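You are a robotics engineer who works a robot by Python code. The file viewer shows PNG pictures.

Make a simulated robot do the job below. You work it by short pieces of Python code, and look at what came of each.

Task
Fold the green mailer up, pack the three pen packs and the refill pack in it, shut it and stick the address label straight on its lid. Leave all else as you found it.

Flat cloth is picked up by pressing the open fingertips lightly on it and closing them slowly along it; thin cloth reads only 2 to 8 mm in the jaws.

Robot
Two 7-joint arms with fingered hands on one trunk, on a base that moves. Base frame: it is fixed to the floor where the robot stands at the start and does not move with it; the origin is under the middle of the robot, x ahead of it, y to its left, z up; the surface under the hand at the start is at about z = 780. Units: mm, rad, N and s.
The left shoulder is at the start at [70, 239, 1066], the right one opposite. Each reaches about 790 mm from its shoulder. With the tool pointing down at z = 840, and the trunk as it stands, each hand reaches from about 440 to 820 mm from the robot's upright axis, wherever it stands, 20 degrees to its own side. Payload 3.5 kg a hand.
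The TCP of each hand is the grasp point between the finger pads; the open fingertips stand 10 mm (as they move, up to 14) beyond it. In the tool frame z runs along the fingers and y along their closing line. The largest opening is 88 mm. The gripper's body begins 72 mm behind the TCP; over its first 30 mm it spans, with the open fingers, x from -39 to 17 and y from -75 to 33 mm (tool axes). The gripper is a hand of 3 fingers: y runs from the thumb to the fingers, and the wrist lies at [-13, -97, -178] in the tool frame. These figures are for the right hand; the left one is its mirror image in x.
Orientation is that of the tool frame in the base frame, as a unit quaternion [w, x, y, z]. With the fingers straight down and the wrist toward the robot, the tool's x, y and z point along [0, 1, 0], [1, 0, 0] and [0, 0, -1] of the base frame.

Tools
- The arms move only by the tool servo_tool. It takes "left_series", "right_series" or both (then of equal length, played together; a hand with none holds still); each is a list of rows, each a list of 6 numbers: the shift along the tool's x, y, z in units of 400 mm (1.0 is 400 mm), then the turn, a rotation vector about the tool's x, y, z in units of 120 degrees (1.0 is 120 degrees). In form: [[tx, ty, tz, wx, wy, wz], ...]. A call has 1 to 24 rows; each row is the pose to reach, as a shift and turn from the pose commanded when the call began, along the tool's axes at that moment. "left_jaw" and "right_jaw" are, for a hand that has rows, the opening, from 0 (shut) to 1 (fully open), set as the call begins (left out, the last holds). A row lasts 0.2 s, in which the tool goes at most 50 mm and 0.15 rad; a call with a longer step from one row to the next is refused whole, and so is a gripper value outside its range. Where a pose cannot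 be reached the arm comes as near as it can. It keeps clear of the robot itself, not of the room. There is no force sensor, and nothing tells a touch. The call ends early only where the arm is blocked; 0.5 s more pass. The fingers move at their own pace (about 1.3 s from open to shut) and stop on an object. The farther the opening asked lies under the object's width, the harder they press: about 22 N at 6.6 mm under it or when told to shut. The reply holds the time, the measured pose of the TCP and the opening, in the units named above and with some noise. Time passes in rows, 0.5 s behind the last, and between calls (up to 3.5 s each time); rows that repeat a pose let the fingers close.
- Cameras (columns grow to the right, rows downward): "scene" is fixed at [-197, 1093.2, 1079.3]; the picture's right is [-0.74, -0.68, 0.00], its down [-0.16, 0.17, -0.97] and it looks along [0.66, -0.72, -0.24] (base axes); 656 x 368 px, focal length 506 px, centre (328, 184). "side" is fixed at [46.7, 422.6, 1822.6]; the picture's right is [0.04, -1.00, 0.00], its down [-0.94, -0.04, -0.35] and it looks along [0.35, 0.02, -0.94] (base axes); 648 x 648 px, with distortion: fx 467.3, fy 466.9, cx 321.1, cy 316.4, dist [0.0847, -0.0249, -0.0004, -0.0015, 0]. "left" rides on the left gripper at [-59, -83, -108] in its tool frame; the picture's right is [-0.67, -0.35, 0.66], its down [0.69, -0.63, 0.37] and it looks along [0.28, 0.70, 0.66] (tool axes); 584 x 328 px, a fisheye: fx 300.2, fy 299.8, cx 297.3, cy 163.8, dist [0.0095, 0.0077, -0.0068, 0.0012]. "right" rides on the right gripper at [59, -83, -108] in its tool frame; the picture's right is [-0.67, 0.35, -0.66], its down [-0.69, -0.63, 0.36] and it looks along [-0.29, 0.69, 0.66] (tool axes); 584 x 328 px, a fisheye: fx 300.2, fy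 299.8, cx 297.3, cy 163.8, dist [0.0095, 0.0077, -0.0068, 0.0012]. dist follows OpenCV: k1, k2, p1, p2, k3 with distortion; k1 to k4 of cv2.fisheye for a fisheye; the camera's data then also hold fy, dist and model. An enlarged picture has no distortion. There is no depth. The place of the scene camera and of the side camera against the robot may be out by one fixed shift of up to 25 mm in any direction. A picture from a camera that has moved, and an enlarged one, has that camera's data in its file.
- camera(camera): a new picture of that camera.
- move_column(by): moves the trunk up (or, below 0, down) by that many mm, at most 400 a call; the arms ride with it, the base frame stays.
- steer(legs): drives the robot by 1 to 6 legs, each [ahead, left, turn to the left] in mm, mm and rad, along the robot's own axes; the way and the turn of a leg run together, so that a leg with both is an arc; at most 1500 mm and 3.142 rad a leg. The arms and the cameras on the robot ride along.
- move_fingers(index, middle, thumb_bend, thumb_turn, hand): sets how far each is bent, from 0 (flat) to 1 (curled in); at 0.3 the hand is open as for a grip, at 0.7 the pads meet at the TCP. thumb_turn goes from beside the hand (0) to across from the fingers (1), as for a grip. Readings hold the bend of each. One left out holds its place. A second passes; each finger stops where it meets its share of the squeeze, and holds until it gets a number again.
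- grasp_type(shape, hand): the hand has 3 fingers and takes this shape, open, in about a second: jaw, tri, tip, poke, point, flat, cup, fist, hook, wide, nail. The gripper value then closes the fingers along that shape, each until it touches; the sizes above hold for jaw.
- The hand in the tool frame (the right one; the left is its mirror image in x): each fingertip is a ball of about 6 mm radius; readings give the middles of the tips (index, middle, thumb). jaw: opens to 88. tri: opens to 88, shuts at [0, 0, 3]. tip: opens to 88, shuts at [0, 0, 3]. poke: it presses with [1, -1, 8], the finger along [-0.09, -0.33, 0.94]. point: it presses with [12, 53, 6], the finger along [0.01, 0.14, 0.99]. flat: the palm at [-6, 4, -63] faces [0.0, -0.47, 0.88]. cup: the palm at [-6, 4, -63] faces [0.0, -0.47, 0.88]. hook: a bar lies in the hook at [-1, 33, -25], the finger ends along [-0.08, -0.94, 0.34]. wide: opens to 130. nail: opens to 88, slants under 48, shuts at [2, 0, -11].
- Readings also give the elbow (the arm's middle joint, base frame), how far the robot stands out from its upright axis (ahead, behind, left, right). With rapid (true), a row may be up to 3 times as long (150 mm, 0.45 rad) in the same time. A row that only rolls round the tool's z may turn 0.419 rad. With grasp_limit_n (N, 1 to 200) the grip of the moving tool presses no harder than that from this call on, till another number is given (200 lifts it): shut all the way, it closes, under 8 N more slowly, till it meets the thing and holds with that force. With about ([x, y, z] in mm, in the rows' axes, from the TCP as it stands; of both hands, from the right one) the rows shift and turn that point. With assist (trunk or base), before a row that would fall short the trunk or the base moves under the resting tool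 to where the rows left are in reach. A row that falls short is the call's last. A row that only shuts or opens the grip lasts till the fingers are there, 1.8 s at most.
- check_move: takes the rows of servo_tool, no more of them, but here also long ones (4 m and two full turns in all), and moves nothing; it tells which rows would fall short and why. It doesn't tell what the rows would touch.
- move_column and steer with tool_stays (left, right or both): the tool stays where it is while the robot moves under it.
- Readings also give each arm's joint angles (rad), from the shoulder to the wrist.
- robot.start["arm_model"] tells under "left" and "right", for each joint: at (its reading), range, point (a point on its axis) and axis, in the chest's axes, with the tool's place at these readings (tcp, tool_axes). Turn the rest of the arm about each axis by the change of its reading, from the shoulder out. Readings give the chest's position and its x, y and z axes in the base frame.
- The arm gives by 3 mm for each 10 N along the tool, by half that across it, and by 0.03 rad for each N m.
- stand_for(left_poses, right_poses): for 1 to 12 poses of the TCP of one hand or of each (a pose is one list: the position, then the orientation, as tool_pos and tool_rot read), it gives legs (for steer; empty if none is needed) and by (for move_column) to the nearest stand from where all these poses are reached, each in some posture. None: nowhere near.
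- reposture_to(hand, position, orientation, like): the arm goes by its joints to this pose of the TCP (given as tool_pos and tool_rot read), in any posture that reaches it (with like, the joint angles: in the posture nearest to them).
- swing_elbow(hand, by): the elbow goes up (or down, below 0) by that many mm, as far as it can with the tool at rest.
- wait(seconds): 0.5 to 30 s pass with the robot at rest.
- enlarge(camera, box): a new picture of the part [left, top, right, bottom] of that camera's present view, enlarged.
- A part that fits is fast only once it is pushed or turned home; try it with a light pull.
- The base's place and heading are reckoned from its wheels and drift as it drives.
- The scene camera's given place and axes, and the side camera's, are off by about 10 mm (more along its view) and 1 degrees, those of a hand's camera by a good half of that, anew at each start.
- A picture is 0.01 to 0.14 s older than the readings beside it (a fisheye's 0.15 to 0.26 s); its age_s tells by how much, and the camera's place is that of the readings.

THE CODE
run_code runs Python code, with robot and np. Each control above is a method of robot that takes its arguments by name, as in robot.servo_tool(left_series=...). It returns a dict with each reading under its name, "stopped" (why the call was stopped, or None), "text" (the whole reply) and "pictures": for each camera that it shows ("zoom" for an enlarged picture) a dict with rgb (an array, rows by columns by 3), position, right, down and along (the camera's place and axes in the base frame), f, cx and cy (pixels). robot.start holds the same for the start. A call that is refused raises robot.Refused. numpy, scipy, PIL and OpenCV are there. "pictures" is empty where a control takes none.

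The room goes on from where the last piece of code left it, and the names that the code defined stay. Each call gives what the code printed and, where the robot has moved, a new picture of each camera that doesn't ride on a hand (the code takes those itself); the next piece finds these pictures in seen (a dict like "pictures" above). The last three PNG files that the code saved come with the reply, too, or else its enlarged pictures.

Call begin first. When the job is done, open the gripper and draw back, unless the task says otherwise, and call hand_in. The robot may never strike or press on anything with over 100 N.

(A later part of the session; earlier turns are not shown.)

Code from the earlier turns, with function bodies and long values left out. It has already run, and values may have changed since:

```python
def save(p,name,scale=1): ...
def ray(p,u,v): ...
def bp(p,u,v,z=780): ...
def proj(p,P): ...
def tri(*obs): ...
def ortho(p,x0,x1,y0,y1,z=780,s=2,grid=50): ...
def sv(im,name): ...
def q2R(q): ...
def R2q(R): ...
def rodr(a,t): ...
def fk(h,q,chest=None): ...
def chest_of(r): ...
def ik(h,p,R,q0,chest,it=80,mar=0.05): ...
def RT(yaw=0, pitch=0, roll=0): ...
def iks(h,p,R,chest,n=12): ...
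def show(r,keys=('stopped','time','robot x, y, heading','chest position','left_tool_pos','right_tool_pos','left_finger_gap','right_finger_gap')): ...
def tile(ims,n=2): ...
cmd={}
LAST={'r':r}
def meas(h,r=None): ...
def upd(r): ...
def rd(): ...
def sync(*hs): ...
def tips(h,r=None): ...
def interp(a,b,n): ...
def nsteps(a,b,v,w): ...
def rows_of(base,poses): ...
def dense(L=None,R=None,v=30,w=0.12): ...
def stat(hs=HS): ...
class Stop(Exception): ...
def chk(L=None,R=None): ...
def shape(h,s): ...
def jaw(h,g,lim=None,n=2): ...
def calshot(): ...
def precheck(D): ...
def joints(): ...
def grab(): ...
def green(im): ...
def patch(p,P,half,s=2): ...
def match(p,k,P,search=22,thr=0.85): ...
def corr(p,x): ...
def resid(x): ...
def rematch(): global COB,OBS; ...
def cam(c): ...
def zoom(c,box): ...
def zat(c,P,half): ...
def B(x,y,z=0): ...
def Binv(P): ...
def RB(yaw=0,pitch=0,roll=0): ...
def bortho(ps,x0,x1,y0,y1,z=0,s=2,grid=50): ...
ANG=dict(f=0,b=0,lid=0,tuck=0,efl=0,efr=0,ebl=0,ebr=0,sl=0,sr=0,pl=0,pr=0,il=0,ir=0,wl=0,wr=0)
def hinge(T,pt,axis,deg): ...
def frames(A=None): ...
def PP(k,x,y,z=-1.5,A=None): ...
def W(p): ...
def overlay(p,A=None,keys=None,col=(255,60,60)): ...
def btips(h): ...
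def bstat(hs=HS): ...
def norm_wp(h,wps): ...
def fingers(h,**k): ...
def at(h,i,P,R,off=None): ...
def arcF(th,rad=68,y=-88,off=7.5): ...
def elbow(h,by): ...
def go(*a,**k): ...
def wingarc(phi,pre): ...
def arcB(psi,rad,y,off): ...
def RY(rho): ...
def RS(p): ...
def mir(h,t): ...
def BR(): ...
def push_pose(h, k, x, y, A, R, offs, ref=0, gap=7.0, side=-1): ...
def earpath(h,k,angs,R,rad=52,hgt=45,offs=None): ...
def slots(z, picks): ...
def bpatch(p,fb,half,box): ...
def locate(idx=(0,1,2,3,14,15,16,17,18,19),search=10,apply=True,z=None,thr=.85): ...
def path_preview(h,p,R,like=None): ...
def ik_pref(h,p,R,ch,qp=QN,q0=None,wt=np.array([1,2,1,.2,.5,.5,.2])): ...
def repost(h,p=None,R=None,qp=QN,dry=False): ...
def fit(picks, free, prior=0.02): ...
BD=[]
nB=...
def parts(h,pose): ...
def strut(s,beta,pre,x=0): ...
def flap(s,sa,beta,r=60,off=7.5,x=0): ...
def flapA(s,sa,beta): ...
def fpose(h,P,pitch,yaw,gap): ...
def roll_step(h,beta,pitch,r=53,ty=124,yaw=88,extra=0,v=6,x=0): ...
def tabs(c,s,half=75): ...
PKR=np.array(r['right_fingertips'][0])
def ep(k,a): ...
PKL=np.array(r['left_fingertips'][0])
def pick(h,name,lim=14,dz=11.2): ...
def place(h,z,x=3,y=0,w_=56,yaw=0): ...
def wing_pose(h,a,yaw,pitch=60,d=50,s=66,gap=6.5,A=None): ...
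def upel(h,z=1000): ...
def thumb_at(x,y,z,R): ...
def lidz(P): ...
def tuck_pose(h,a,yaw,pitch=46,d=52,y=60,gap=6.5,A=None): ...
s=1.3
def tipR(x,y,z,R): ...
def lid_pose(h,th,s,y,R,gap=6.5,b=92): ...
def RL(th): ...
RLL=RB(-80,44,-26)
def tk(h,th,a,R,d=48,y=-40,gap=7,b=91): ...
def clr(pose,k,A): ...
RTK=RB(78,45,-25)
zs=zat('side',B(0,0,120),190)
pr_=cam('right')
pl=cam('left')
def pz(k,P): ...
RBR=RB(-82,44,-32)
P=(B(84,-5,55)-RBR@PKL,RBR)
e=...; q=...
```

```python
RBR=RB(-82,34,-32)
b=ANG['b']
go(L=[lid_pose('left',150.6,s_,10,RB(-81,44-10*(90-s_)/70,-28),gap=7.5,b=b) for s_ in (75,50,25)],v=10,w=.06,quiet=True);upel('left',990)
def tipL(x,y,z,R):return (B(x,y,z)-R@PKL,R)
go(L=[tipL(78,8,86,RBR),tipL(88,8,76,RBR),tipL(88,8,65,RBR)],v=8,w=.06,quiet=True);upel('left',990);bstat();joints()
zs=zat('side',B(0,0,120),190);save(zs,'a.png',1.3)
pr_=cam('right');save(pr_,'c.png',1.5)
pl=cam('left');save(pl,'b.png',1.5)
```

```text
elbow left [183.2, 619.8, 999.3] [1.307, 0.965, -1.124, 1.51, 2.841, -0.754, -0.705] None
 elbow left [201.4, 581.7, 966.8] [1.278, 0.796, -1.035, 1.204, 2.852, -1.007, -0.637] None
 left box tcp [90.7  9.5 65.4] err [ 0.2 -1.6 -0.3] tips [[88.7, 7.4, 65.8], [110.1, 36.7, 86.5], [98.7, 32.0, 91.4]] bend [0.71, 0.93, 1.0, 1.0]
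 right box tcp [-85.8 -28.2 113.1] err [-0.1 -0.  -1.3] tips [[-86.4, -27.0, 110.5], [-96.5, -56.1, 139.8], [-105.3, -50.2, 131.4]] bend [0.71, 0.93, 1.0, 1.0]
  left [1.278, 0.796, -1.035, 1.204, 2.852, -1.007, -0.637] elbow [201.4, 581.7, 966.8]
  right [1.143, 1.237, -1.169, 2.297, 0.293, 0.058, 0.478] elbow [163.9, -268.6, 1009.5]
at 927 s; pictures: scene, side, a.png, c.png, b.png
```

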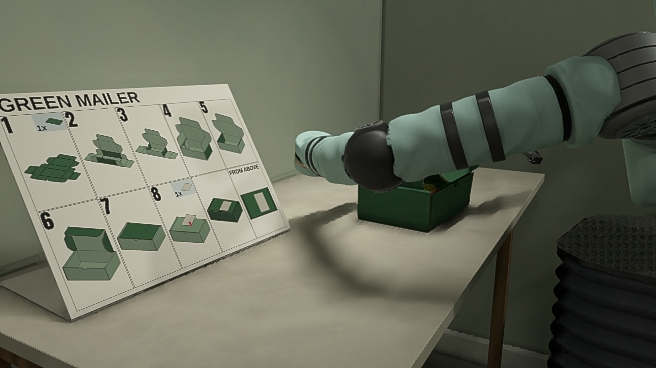

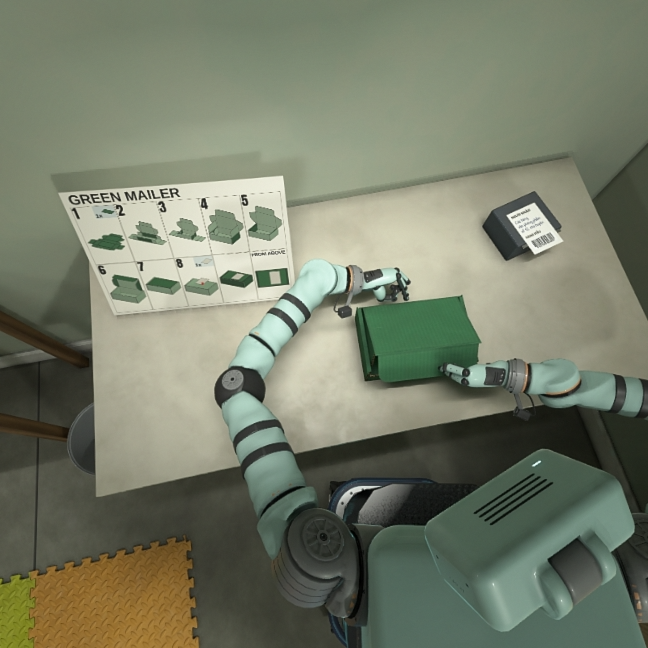

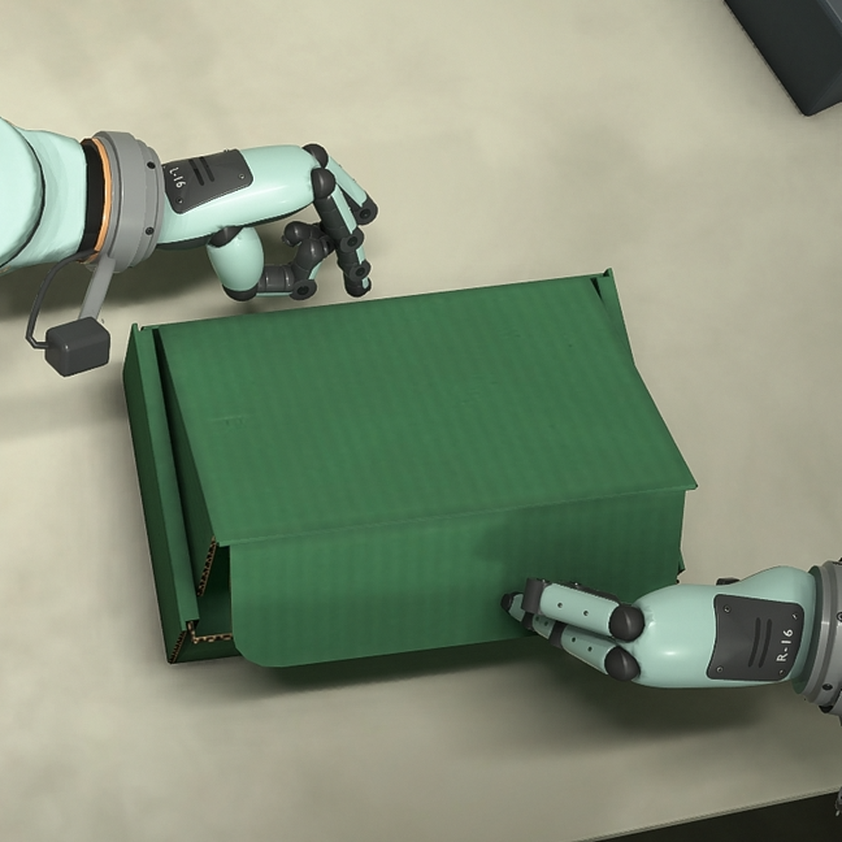

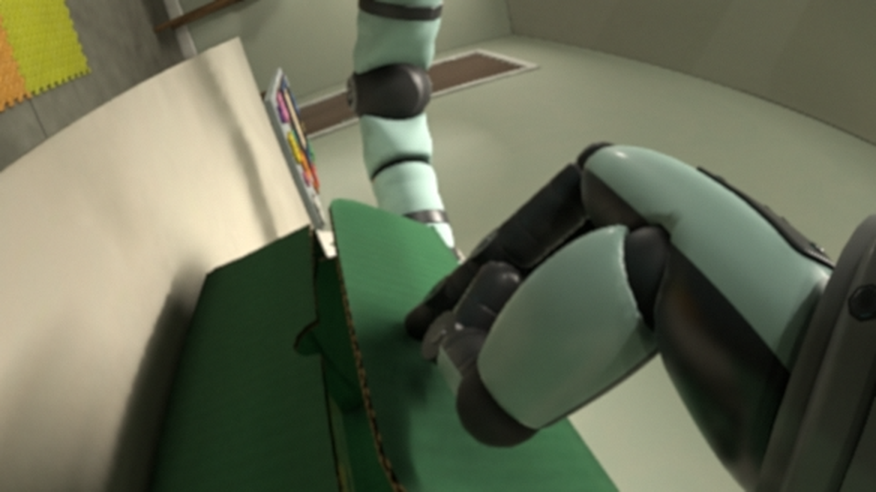

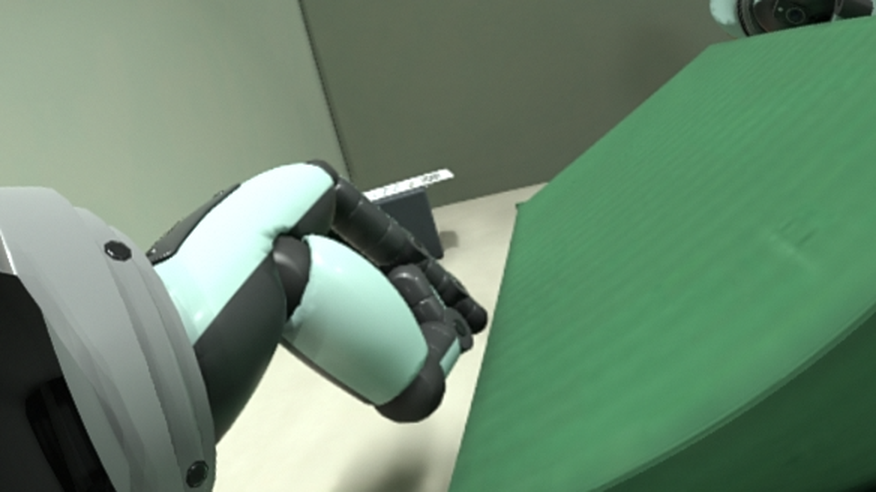

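```python
go(L=[tipL(81.5,1,64,RBR)],v=4,quiet=True)
RTK=cmd['right'][1];RTKb=RTK
def tk2(th,a,d=46.7,y=-25,gap=4.8):
    return push_pose('right','tuck',293.8+d,y,{'lid':th-ANG['b'],'tuck':a},RTKb,[PKR],gap=gap)
print(Binv(tk2(150.6,80)[0]),Binv(cmd['right'][0]))
go(R=[tk2(149.5,87),tk2(148.5,95),tk2(148.5,101),tk2(149,106)],v=4,quiet=True);bstat();joints()
zs=zat('side',B(0,0,120),190);save(zs,'a.png',1.3)
pr_=cam('right');save(pr_,'c.png',1.5)
zc=zat('scene',B(-40,40,90),140);save(zc,'b.png',1.3)
```

```text
[-87.3 -28.3 113.9] [-85.6 -28.1 114.4]
 left box tcp [85.3  2.9 64.3] err [ 1.2 -1.2 -0.4] tips [[82.4, -0.3, 63.4], [104.9, 29.9, 85.4], [92.3, 25.4, 89.8]] bend [0.71, 0.93, 1.0, 1.0]
 right box tcp [-69.7 -27.7 105.7] err [-0.8  0.6 -0.3] tips [[-70.1, -25.2, 103.9], [-80.4, -55.7, 132.3], [-89.3, -49.2, 123.8]] bend [0.72, 0.93, 1.0, 1.0]
  left [1.241, 0.775, -0.972, 1.23, 2.763, -1.0, -0.585] elbow [195.5, 578.4, 954.7]
  right [1.171, 1.21, -1.204, 2.225, 0.276, 0.108, 0.466] elbow [173.5, -260.2, 1008.5]
at 930 s; pictures: scene, side, a.png, c.png, b.png
```

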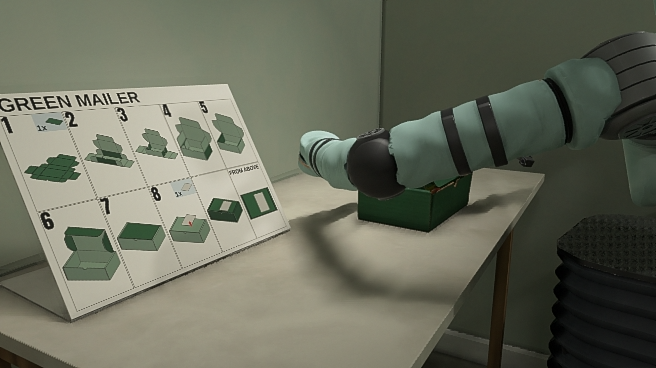

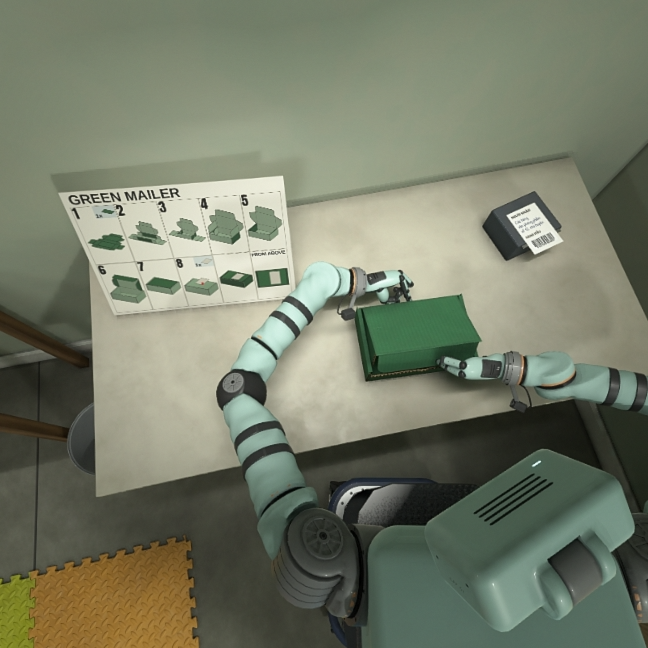

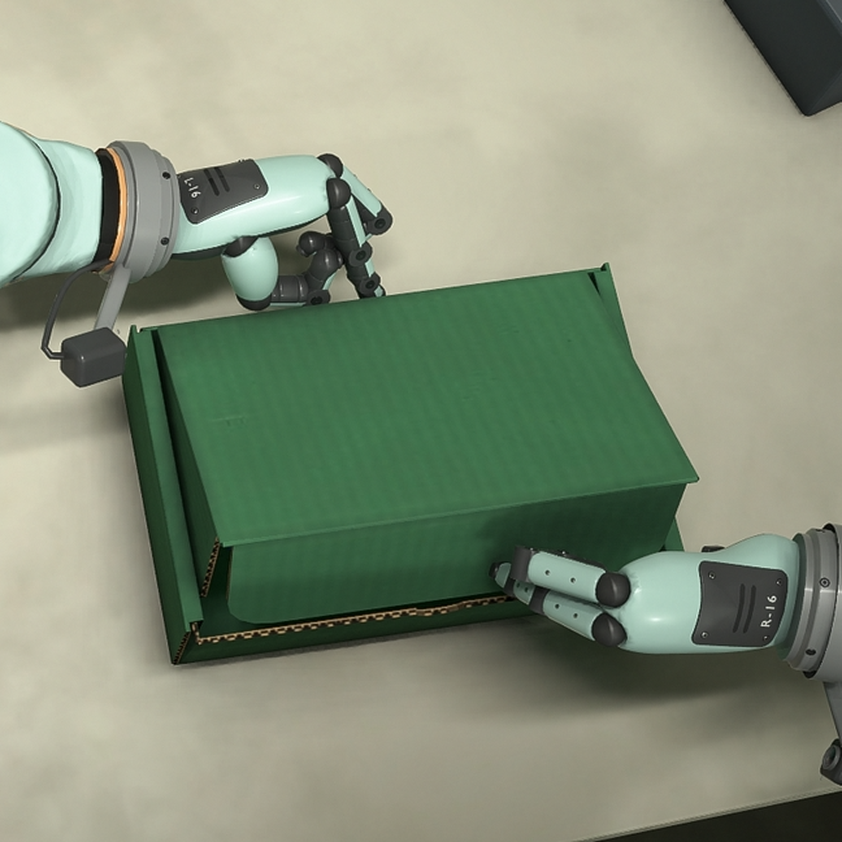

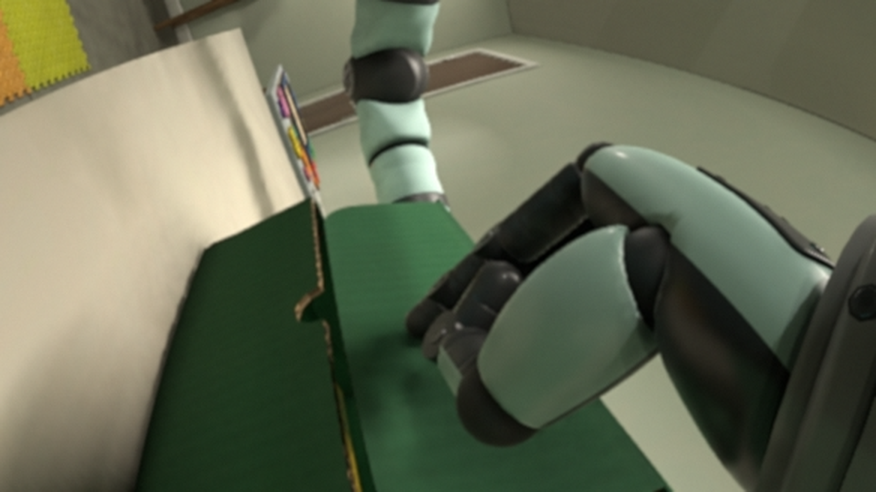

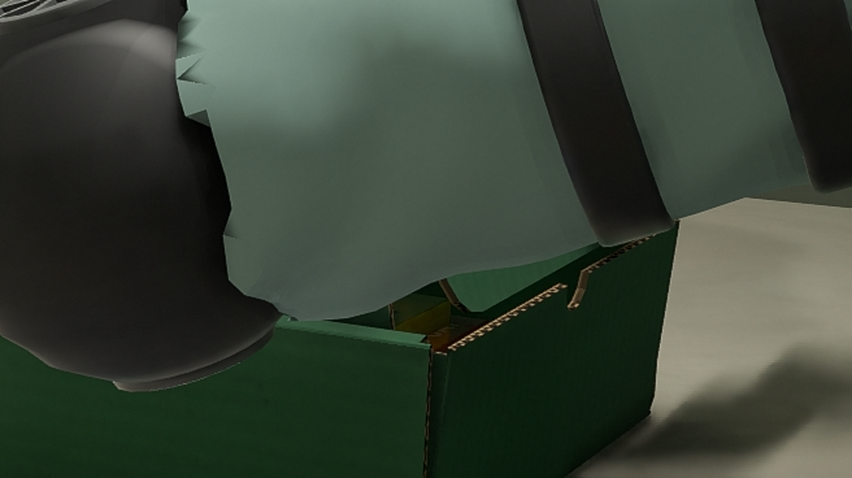

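```python
ANG.update(tuck=104)
fit([(zs,'f',-149.3,112.7,197/s,641/s),(zs,'floor',-74.3,117.5,174/s,664/s),(zs,'lid',293.8,-105,698/s,480/s),(zs,'lid',293.8,105,219/s,544/s),(zs,'b',149.3,-112.7,606/s,265/s),(zs,'b',149.3,112.7,133/s,327/s),
 (zs,'tuck',362.3,75,268/s,622/s),(pr_,'f',-149.3,112.7,311/1.5,198/1.5),(pr_,'floor',-74.3,114,205/1.5,248/1.5),(pr_,'tuck',362.3,75,326/1.5,224/1.5)],['X','Y','A','lid','tuck'])
print(pz('tuck',np.array(tips('right')[0])),PP('tuck',362.3,0,-3),PP('f',-149.3,0,0));bstat()
c0=cmd['right'][0].copy()
go(R=[c0+BR()@np.array([2.0,0,-2]),c0+BR()@np.array([0.5,0,-10]),c0+BR()@np.array([-1.5,0,-19])],v=4,quiet=True);bstat()
zs=zat('side',B(0,0,120),190);save(zs,'a.png',1.3)
pr_=cam('right');save(pr_,'c.png',1.5)
zc=zat('scene',B(-40,40,90),140);save(zc,'b.png',1.3)
```

```text
{'X': np.float64(365.1), 'Y': np.float64(237.1), 'A': np.float64(10.7), 'lid': np.float64(59.5), 'tuck': np.float64(99.1)} res [-0.8 -0.2 -2.5  0.3 -1.4 -0.5 -0.3  0.4 -3.7  2.9  3.3  2.5  4.3 -0.1  0.3  1.8 -0.1  2.2 -0.1  0.9]
[338.6 -24.   -8.2] [-78.6   0.   79.8] [-77.8   0.   73.4]
 left box tcp [80.7 -0.3 64.3] err [ 1.2 -1.2 -0.4] tips [[77.7, -3.4, 63.4], [101.0, 26.2, 85.4], [88.3, 22.0, 89.8]] bend [0.71, 0.93, 1.0, 1.0]
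 right box tcp [-75.1 -26.6 105.7] err [-0.8  0.6 -0.3] tips [[-75.5, -24.0, 103.9], [-86.6, -54.2, 132.3], [-95.3, -47.5, 123.8]] bend [0.72, 0.93, 1.0, 1.0]
 left box tcp [80.6 -0.3 64.1] err [ 1.1 -1.2 -0.6] tips [[77.0, -2.7, 62.6], [100.9, 26.2, 85.2], [88.3, 22.6, 91.1]] bend [0.71, 0.93, 1.0, 1.0]
 right box tcp [-75.3 -26.8  89.3] err [0.6 0.4 2.3] tips [[-78.1, -28.9, 84.7], [-86.7, -54.4, 116.0], [-95.5, -47.7, 107.5]] bend [0.73, 0.93, 1.0, 1.0]
at 932 s; pictures: scene, side, a.png, c.png, b.png
```

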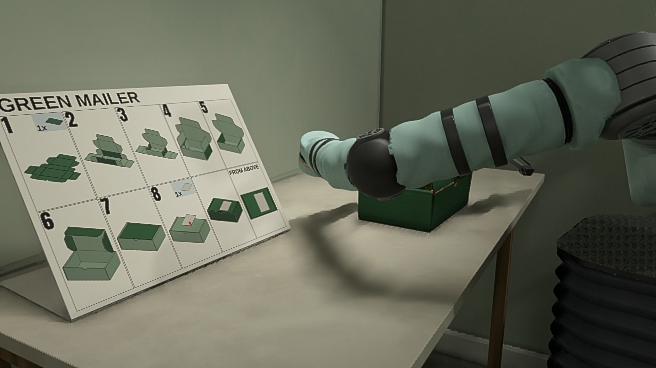

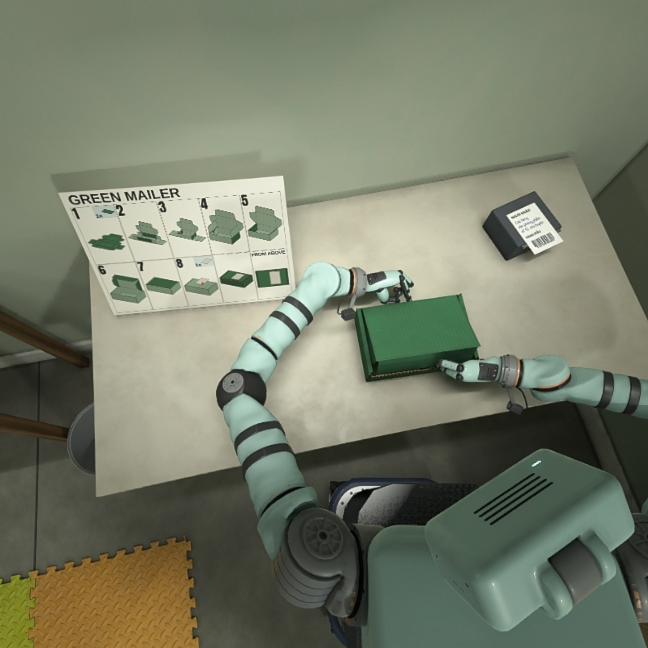

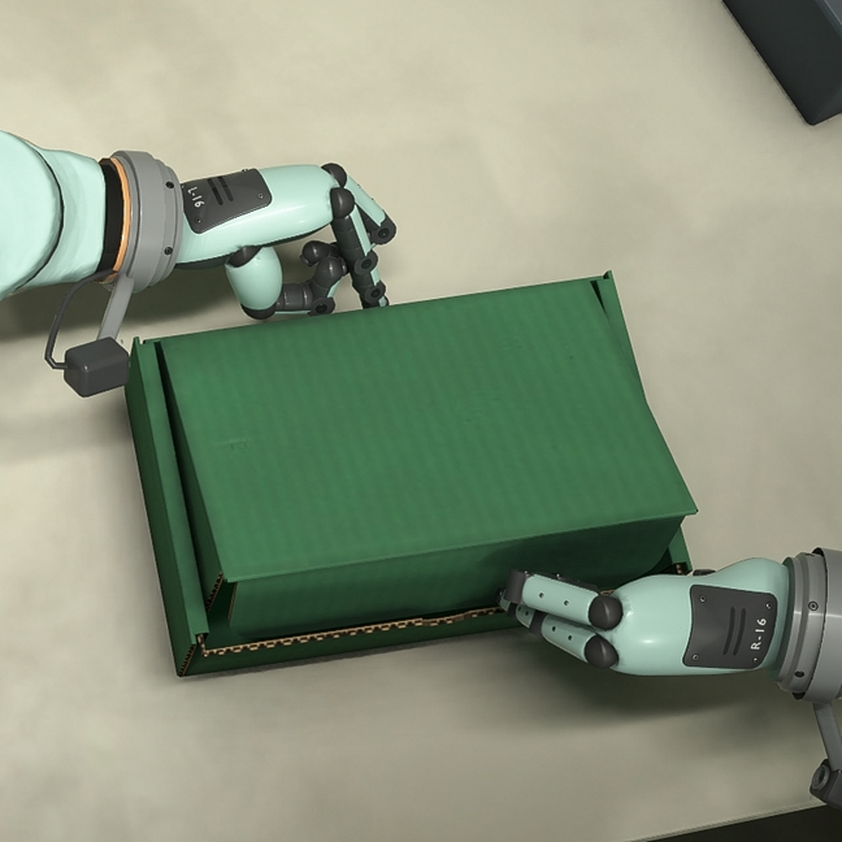

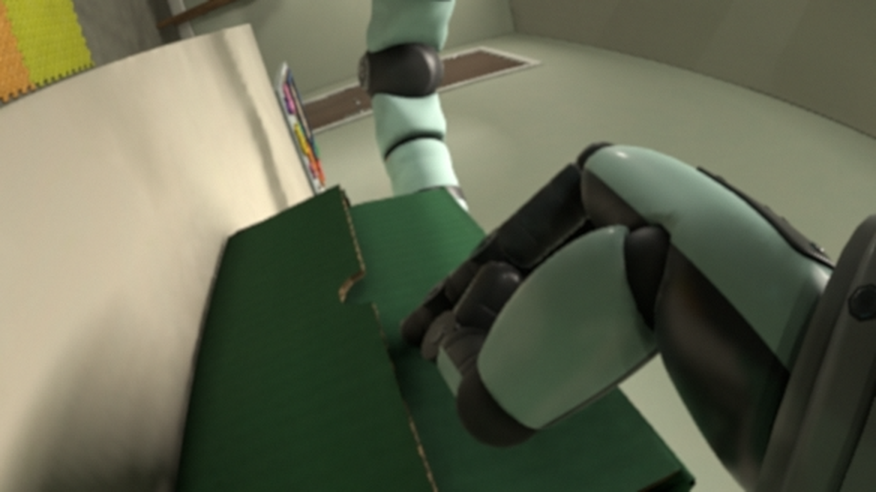

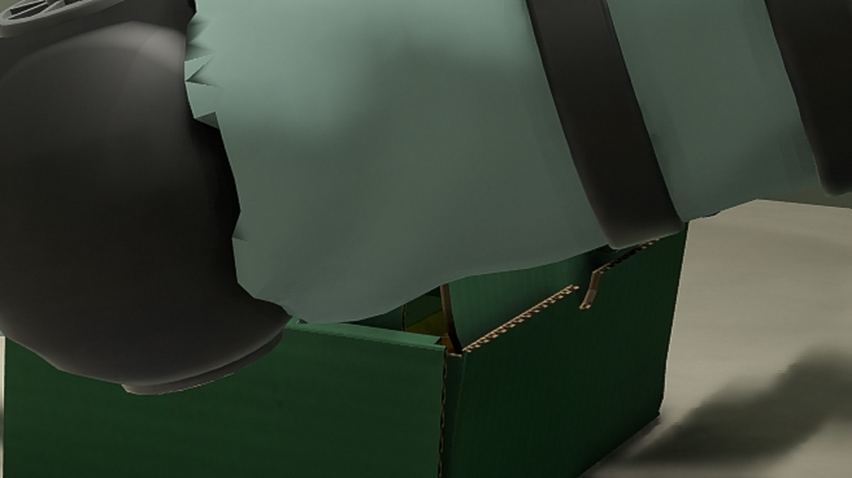

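```python
c1=cmd['right'][0].copy()
go(R=[c1+BR()@np.array([-3,0,0.5]),c1+BR()@np.array([-7,0,1.5])],v=2,quiet=True,hold=2);bstat(['right'])
zs=zat('side',B(0,0,120),190);save(zs,'a.png',1.3)
pr_=cam('right');save(pr_,'c.png',1.5)
zc=zat('scene',B(-40,40,90),140);save(zc,'b.png',1.3)
```

```text
right box tcp [-81.8 -27.5  88.8] err [ 1.1 -0.3  0.3] tips [[-81.8, -25.2, 86.0], [-93.3, -55.1, 115.5], [-102.0, -48.4, 107.0]] bend [0.71, 0.93, 1.0, 1.0]
at 933 s; pictures: scene, side, a.png, c.png, b.png
```

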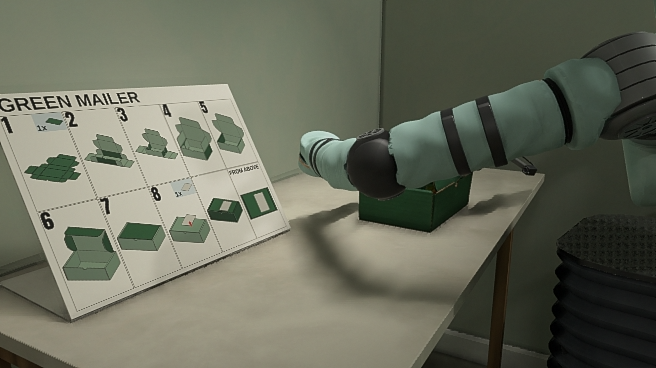

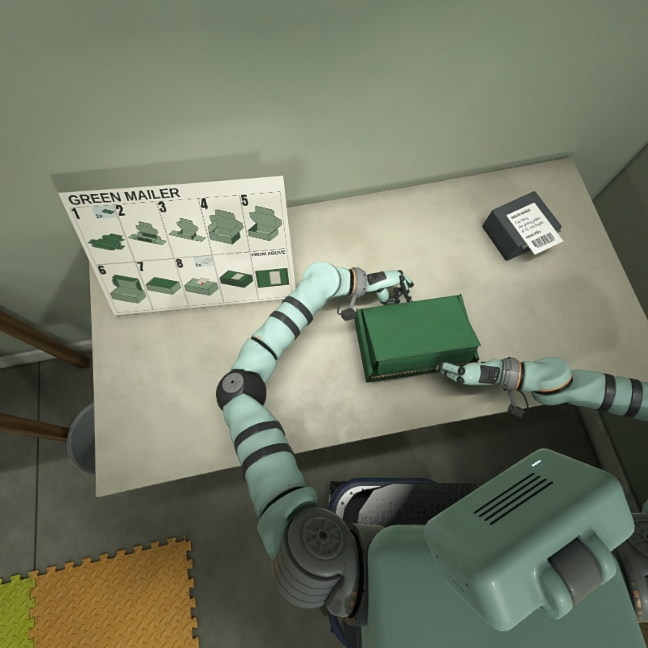

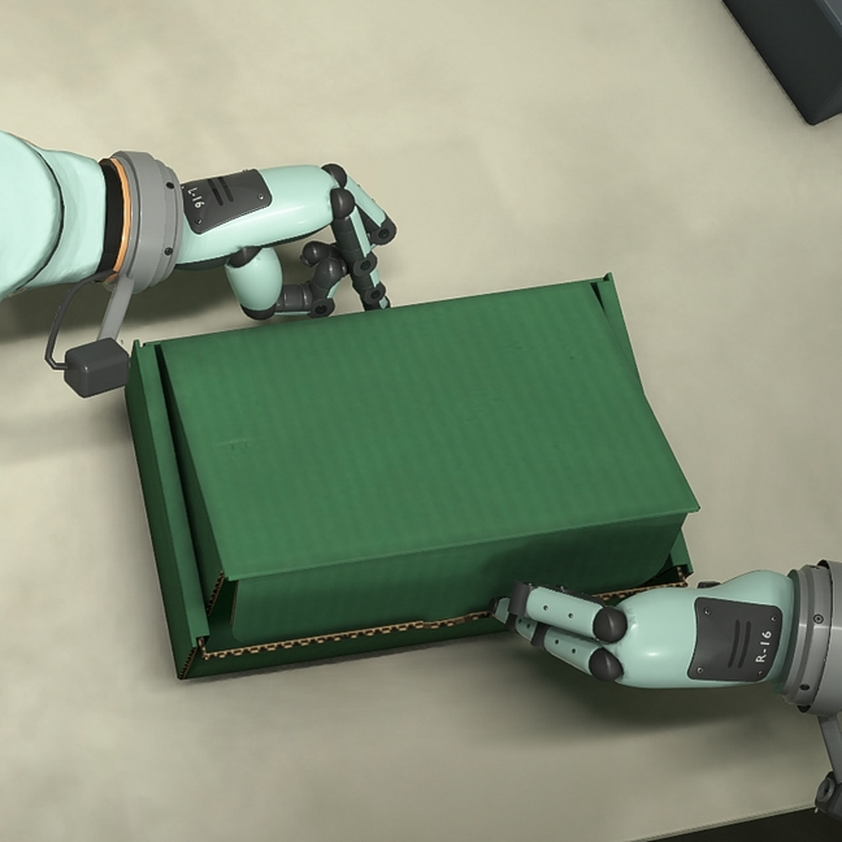

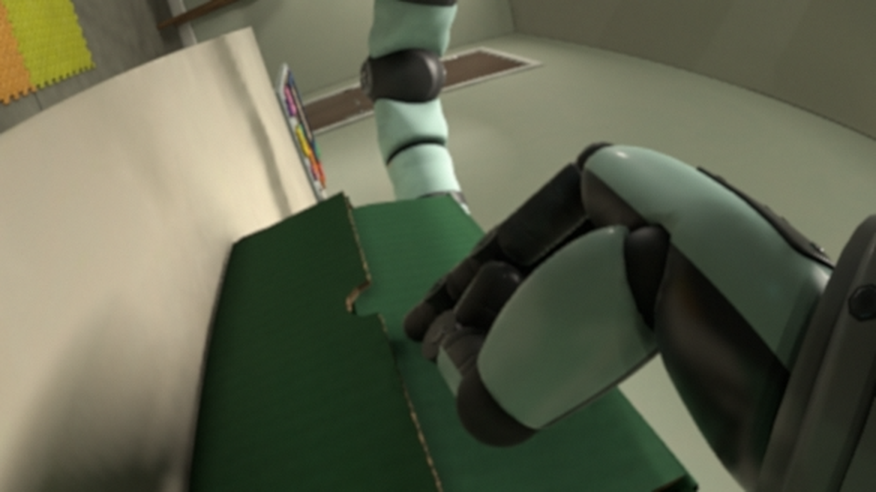

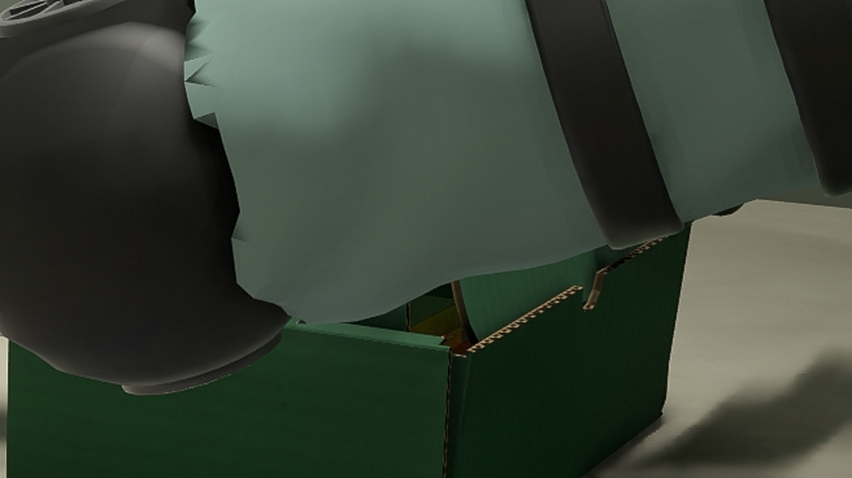

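```python
ANG.update(lid=65,tuck=97)
fit([(zs,'f',-149.3,112.7,203/s,657/s),(zs,'floor',-74.3,117.5,179/s,679/s),(zs,'lid',293.8,-105,699/s,510/s),(zs,'lid',293.8,105,226/s,579/s),(zs,'b',149.3,-112.7,609/s,274/s),(zs,'b',149.3,112.7,136/s,341/s),(zs,'f',-149.3,-112.7,688/s,586/s),
 (pr_,'f',-149.3,112.7,344/1.5,193/1.5),(pr_,'floor',-74.3,114,234/1.5,243/1.5)],['X','Y','A','lid','f','b'])
b=ANG['b'];th=b+ANG['lid'];print(th)
RP=RB(-75,42,-10)
go(L=[tipL(86,3,68,RBR),tipL(84,5,95,RBR)],v=8,quiet=True)
go(L=[lid_pose('left',th,30,5,RB(-80,38,-25),gap=18,b=b),lid_pose('left',th,122,0,RP,gap=16,b=b)],v=14,w=.07,quiet=True);upel('left',1040)
go(L=[lid_pose('left',th+1.5,122,0,RP,gap=6,b=b)],v=4,quiet=True)
go(R=[cmd['right'][0]+BR()@np.array([-15,-15,10]),cmd['right'][0]+BR()@np.array([-20,-90,25])],v=12,quiet=True)
go(L=[lid_pose('left',t_,122,0,RP,gap=6,b=b) for t_ in (163,167,171)],v=4,quiet=True);bstat();joints()
zs=zat('side',B(0,0,80),190);save(zs,'a.png',1.3)
pr_=cam('right');save(pr_,'c.png',1.5)
zc=zat('scene',B(-20,20,60),160);save(zc,'b.png',1.3)
```

```text
{'X': np.float64(363.4), 'Y': np.float64(235.2), 'A': np.float64(11.1), 'lid': np.float64(68.5), 'f': np.float64(85.8), 'b': np.float64(89.1)} res [ 0.7 -0.2 -0.6  0.2 -1.5 -0.2 -0.2 -0.3 -2.6  1.   4.5 -0.1 -0.8 -0.4 -2.3  0.2 -2.5  1.3]
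157.59370859289277
 elbow left [145.2, 668.3, 1042.1] [1.367, 1.227, -1.272, 2.173, -0.087, -0.079, 1.716] None
 left box tcp [-41.6   1.4 101.7] err [ 0.7 -2.1  0.3] tips [[-41.3, -3.4, 101.6], [-36.5, 31.9, 126.3], [-49.0, 24.3, 125.9]] bend [0.68, 0.93, 1.0, 1.0]
 right box tcp [-101.7 -114.1  114.3] err [-0.7  0.9  0.8] tips [[-101.9, -111.2, 111.7], [-113.4, -141.6, 141.0], [-122.1, -134.8, 132.5]] bend [0.71, 0.93, 1.0, 1.0]
  left [1.223, 1.178, -1.225, 2.178, -0.136, -0.103, 1.658] elbow [138.8, 668.1, 1013.8]
  right [1.037, 1.531, -1.141, 2.264, 0.192, 0.445, 0.393] elbow [100.8, -313.5, 1056.3]
at 945 s; pictures: scene, side, a.png, c.png, b.png
```

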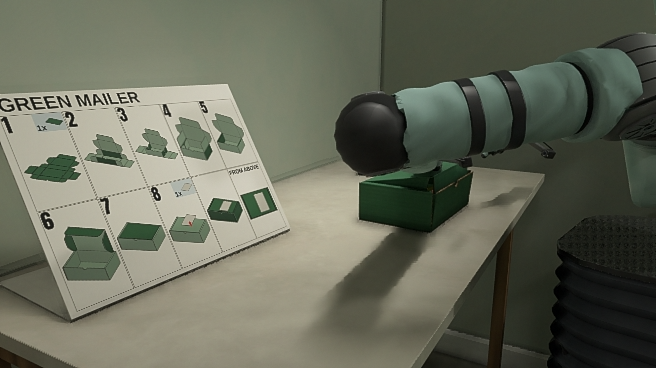

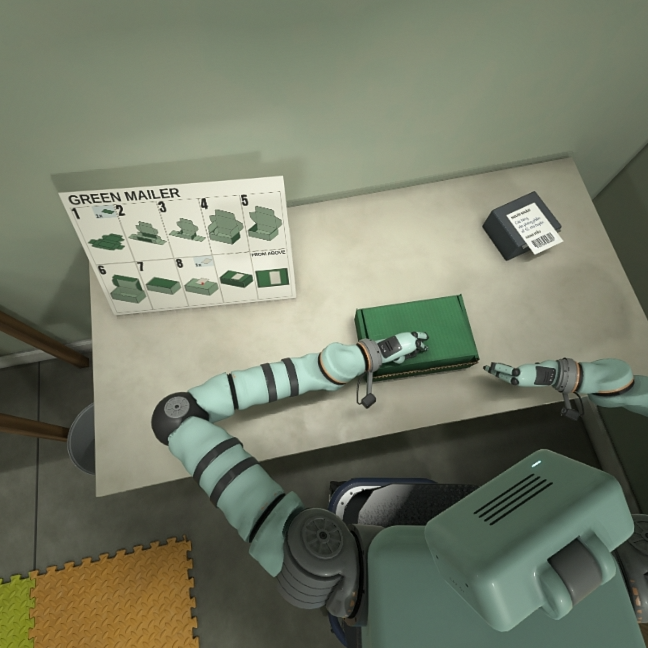

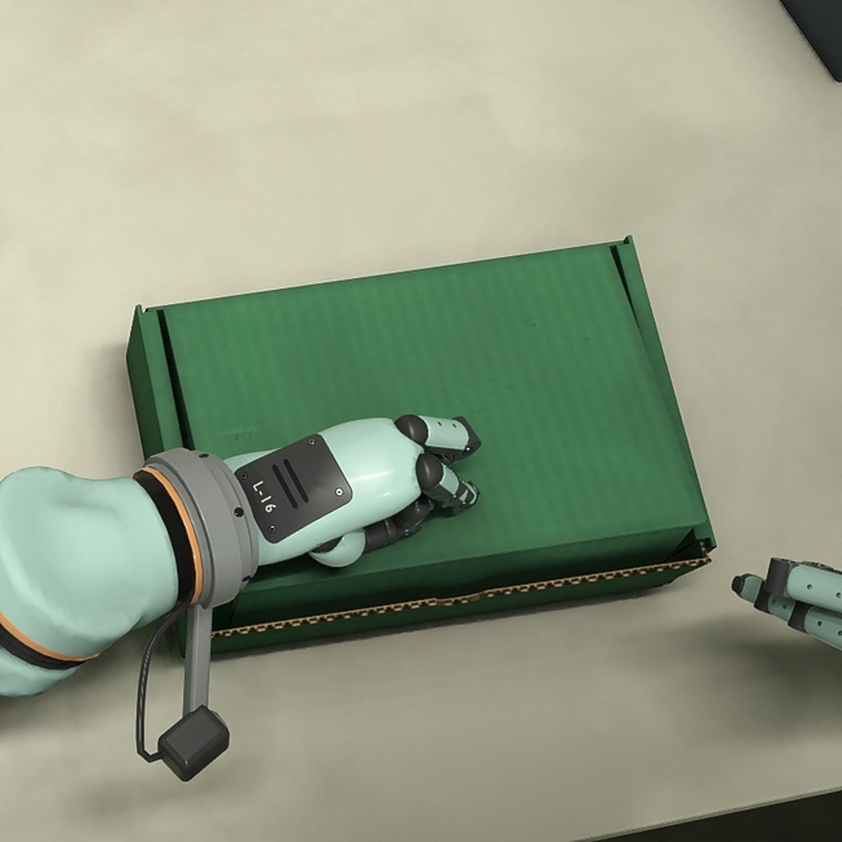

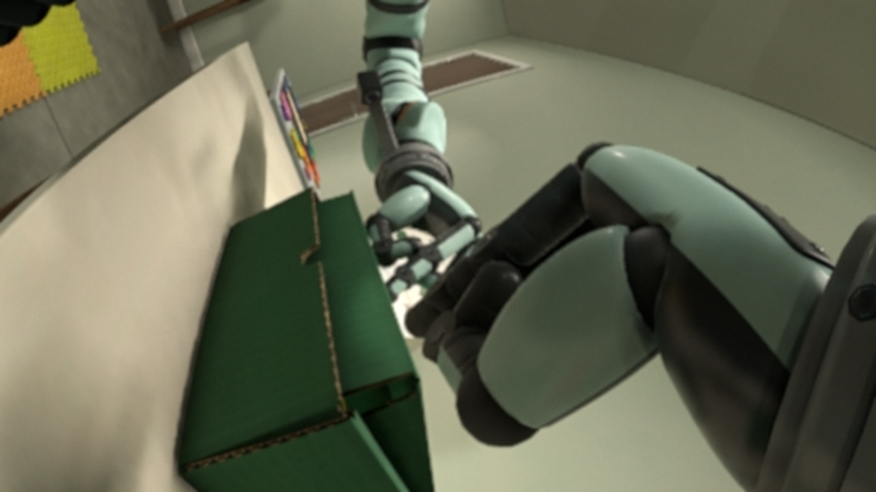

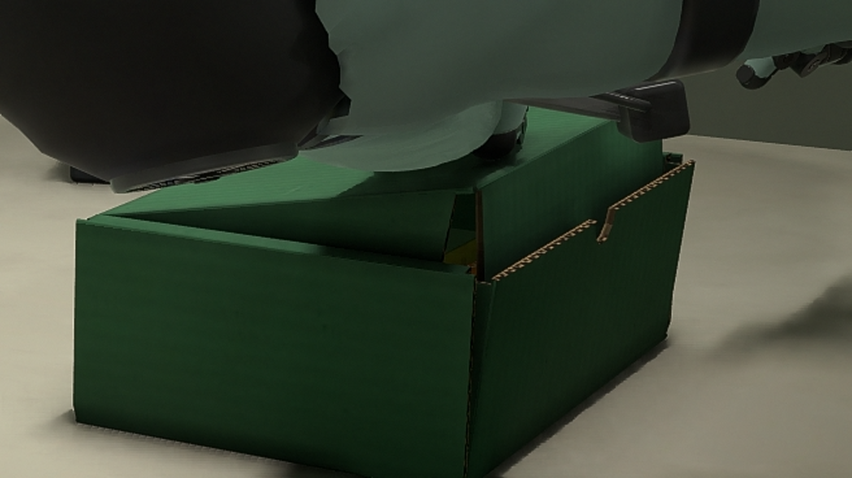

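```python
go(L=[lid_pose('left',t_,122,0,RP,gap=6,b=b) for t_ in (174,177,180,181.5)],v=3,quiet=True,hold=2);bstat(['left'])
zs=zat('side',B(0,0,80),190);save(zs,'a.png',1.3)
pr_=cam('right');save(pr_,'c.png',1.5)
zc=zat('scene',B(-20,20,50),160);save(zc,'b.png',1.3)
```

```text
left box tcp [-45.7   1.9  80.7] err [-0.5 -1.6  1.5] tips [[-45.3, -2.9, 80.6], [-40.6, 32.4, 105.3], [-53.0, 24.8, 104.9]] bend [0.68, 0.93, 1.0, 1.0]
at 948 s; pictures: scene, side, a.png, c.png, b.png
```

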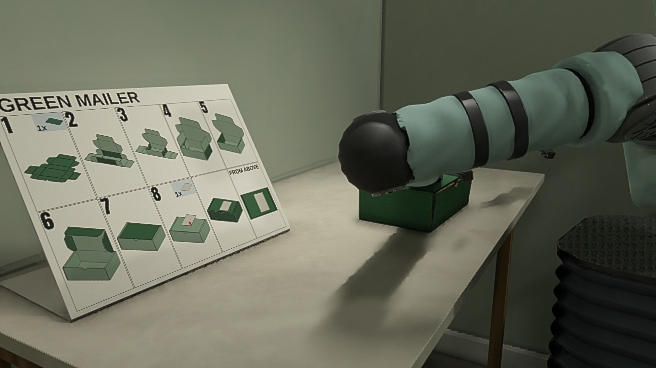

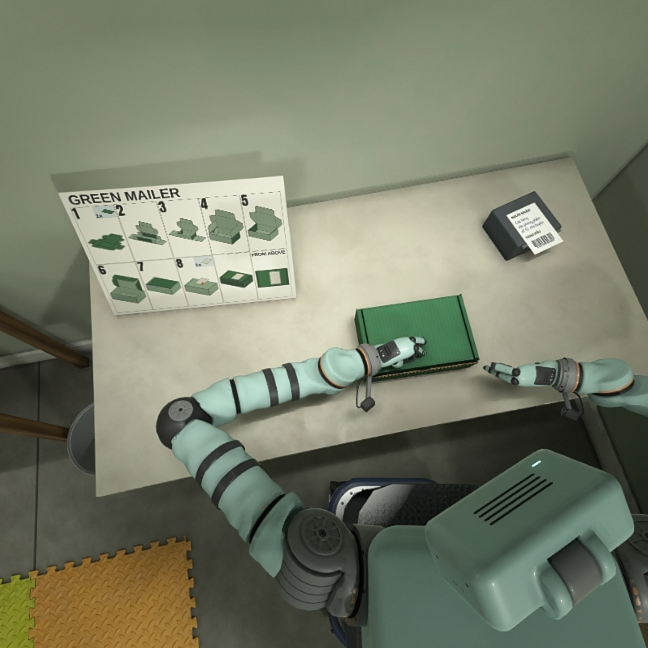

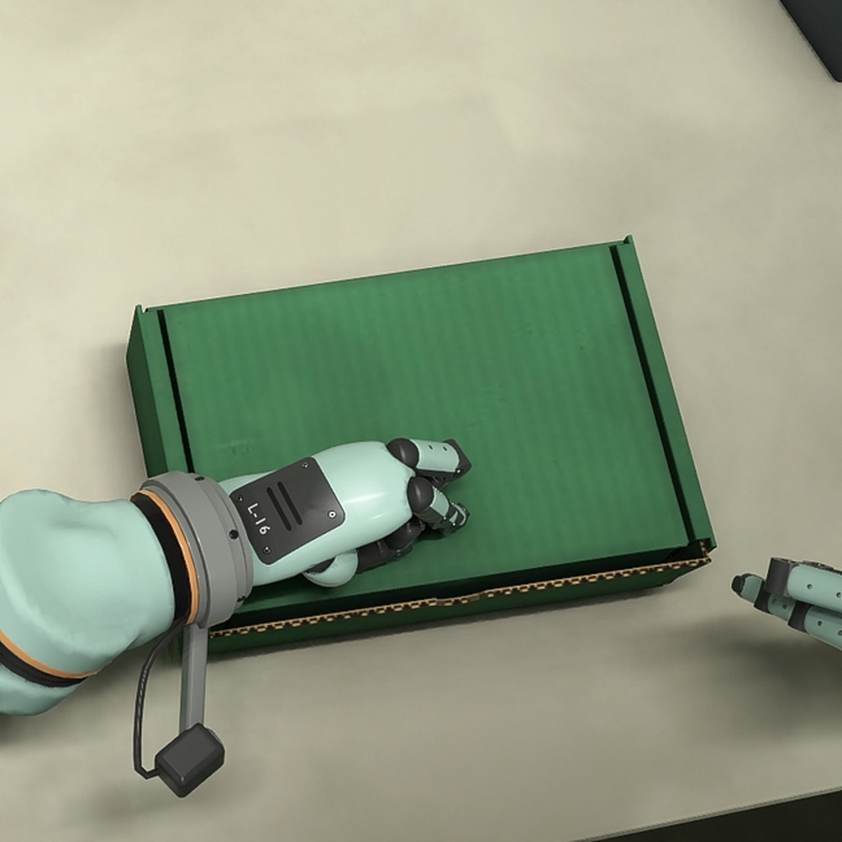

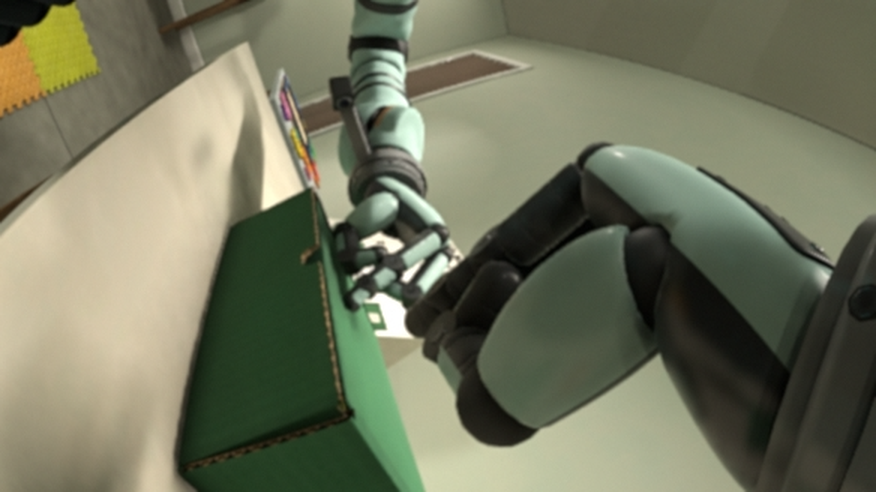

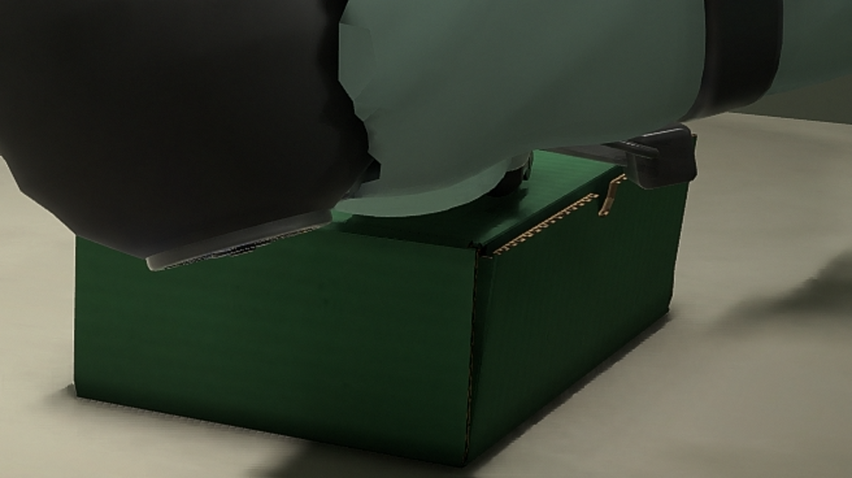

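```python
c2=cmd['left'][0].copy()
go(L=[c2+[0,0,-3.5]],v=2,quiet=True,hold=3);bstat(['left'])
go(L=[c2+[0,0,4],c2+[0,0,25]],v=4,quiet=True)
go(L=[(B(-30,150,170),RB(-65,30))],v=25,quiet=True);upel('left',1120)
upd(robot.wait(seconds=3));joints()
zs=zat('side',B(0,0,80),170);save(zs,'a.png',1.3)
pr_=cam('right');save(pr_,'c.png',1.5)
zc=zat('scene',B(-10,10,50),160);save(zc,'b.png',1.3)
```

```text
left box tcp [-45.1   1.8  76.7] err [ 0.1 -1.6  1. ] tips [[-44.7, -2.9, 76.6], [-40.0, 32.4, 101.3], [-52.4, 24.8, 100.9]] bend [0.69, 0.93, 1.0, 1.0]
  left [2.211, 1.759, -2.147, 2.374, -0.012, 0.058, 1.606] elbow [21.1, 710.9, 1164.3]
  right [1.037, 1.531, -1.141, 2.262, 0.19, 0.447, 0.393] elbow [100.8, -313.5, 1056.3]
at 956 s; pictures: scene, side, a.png, c.png, b.png
```

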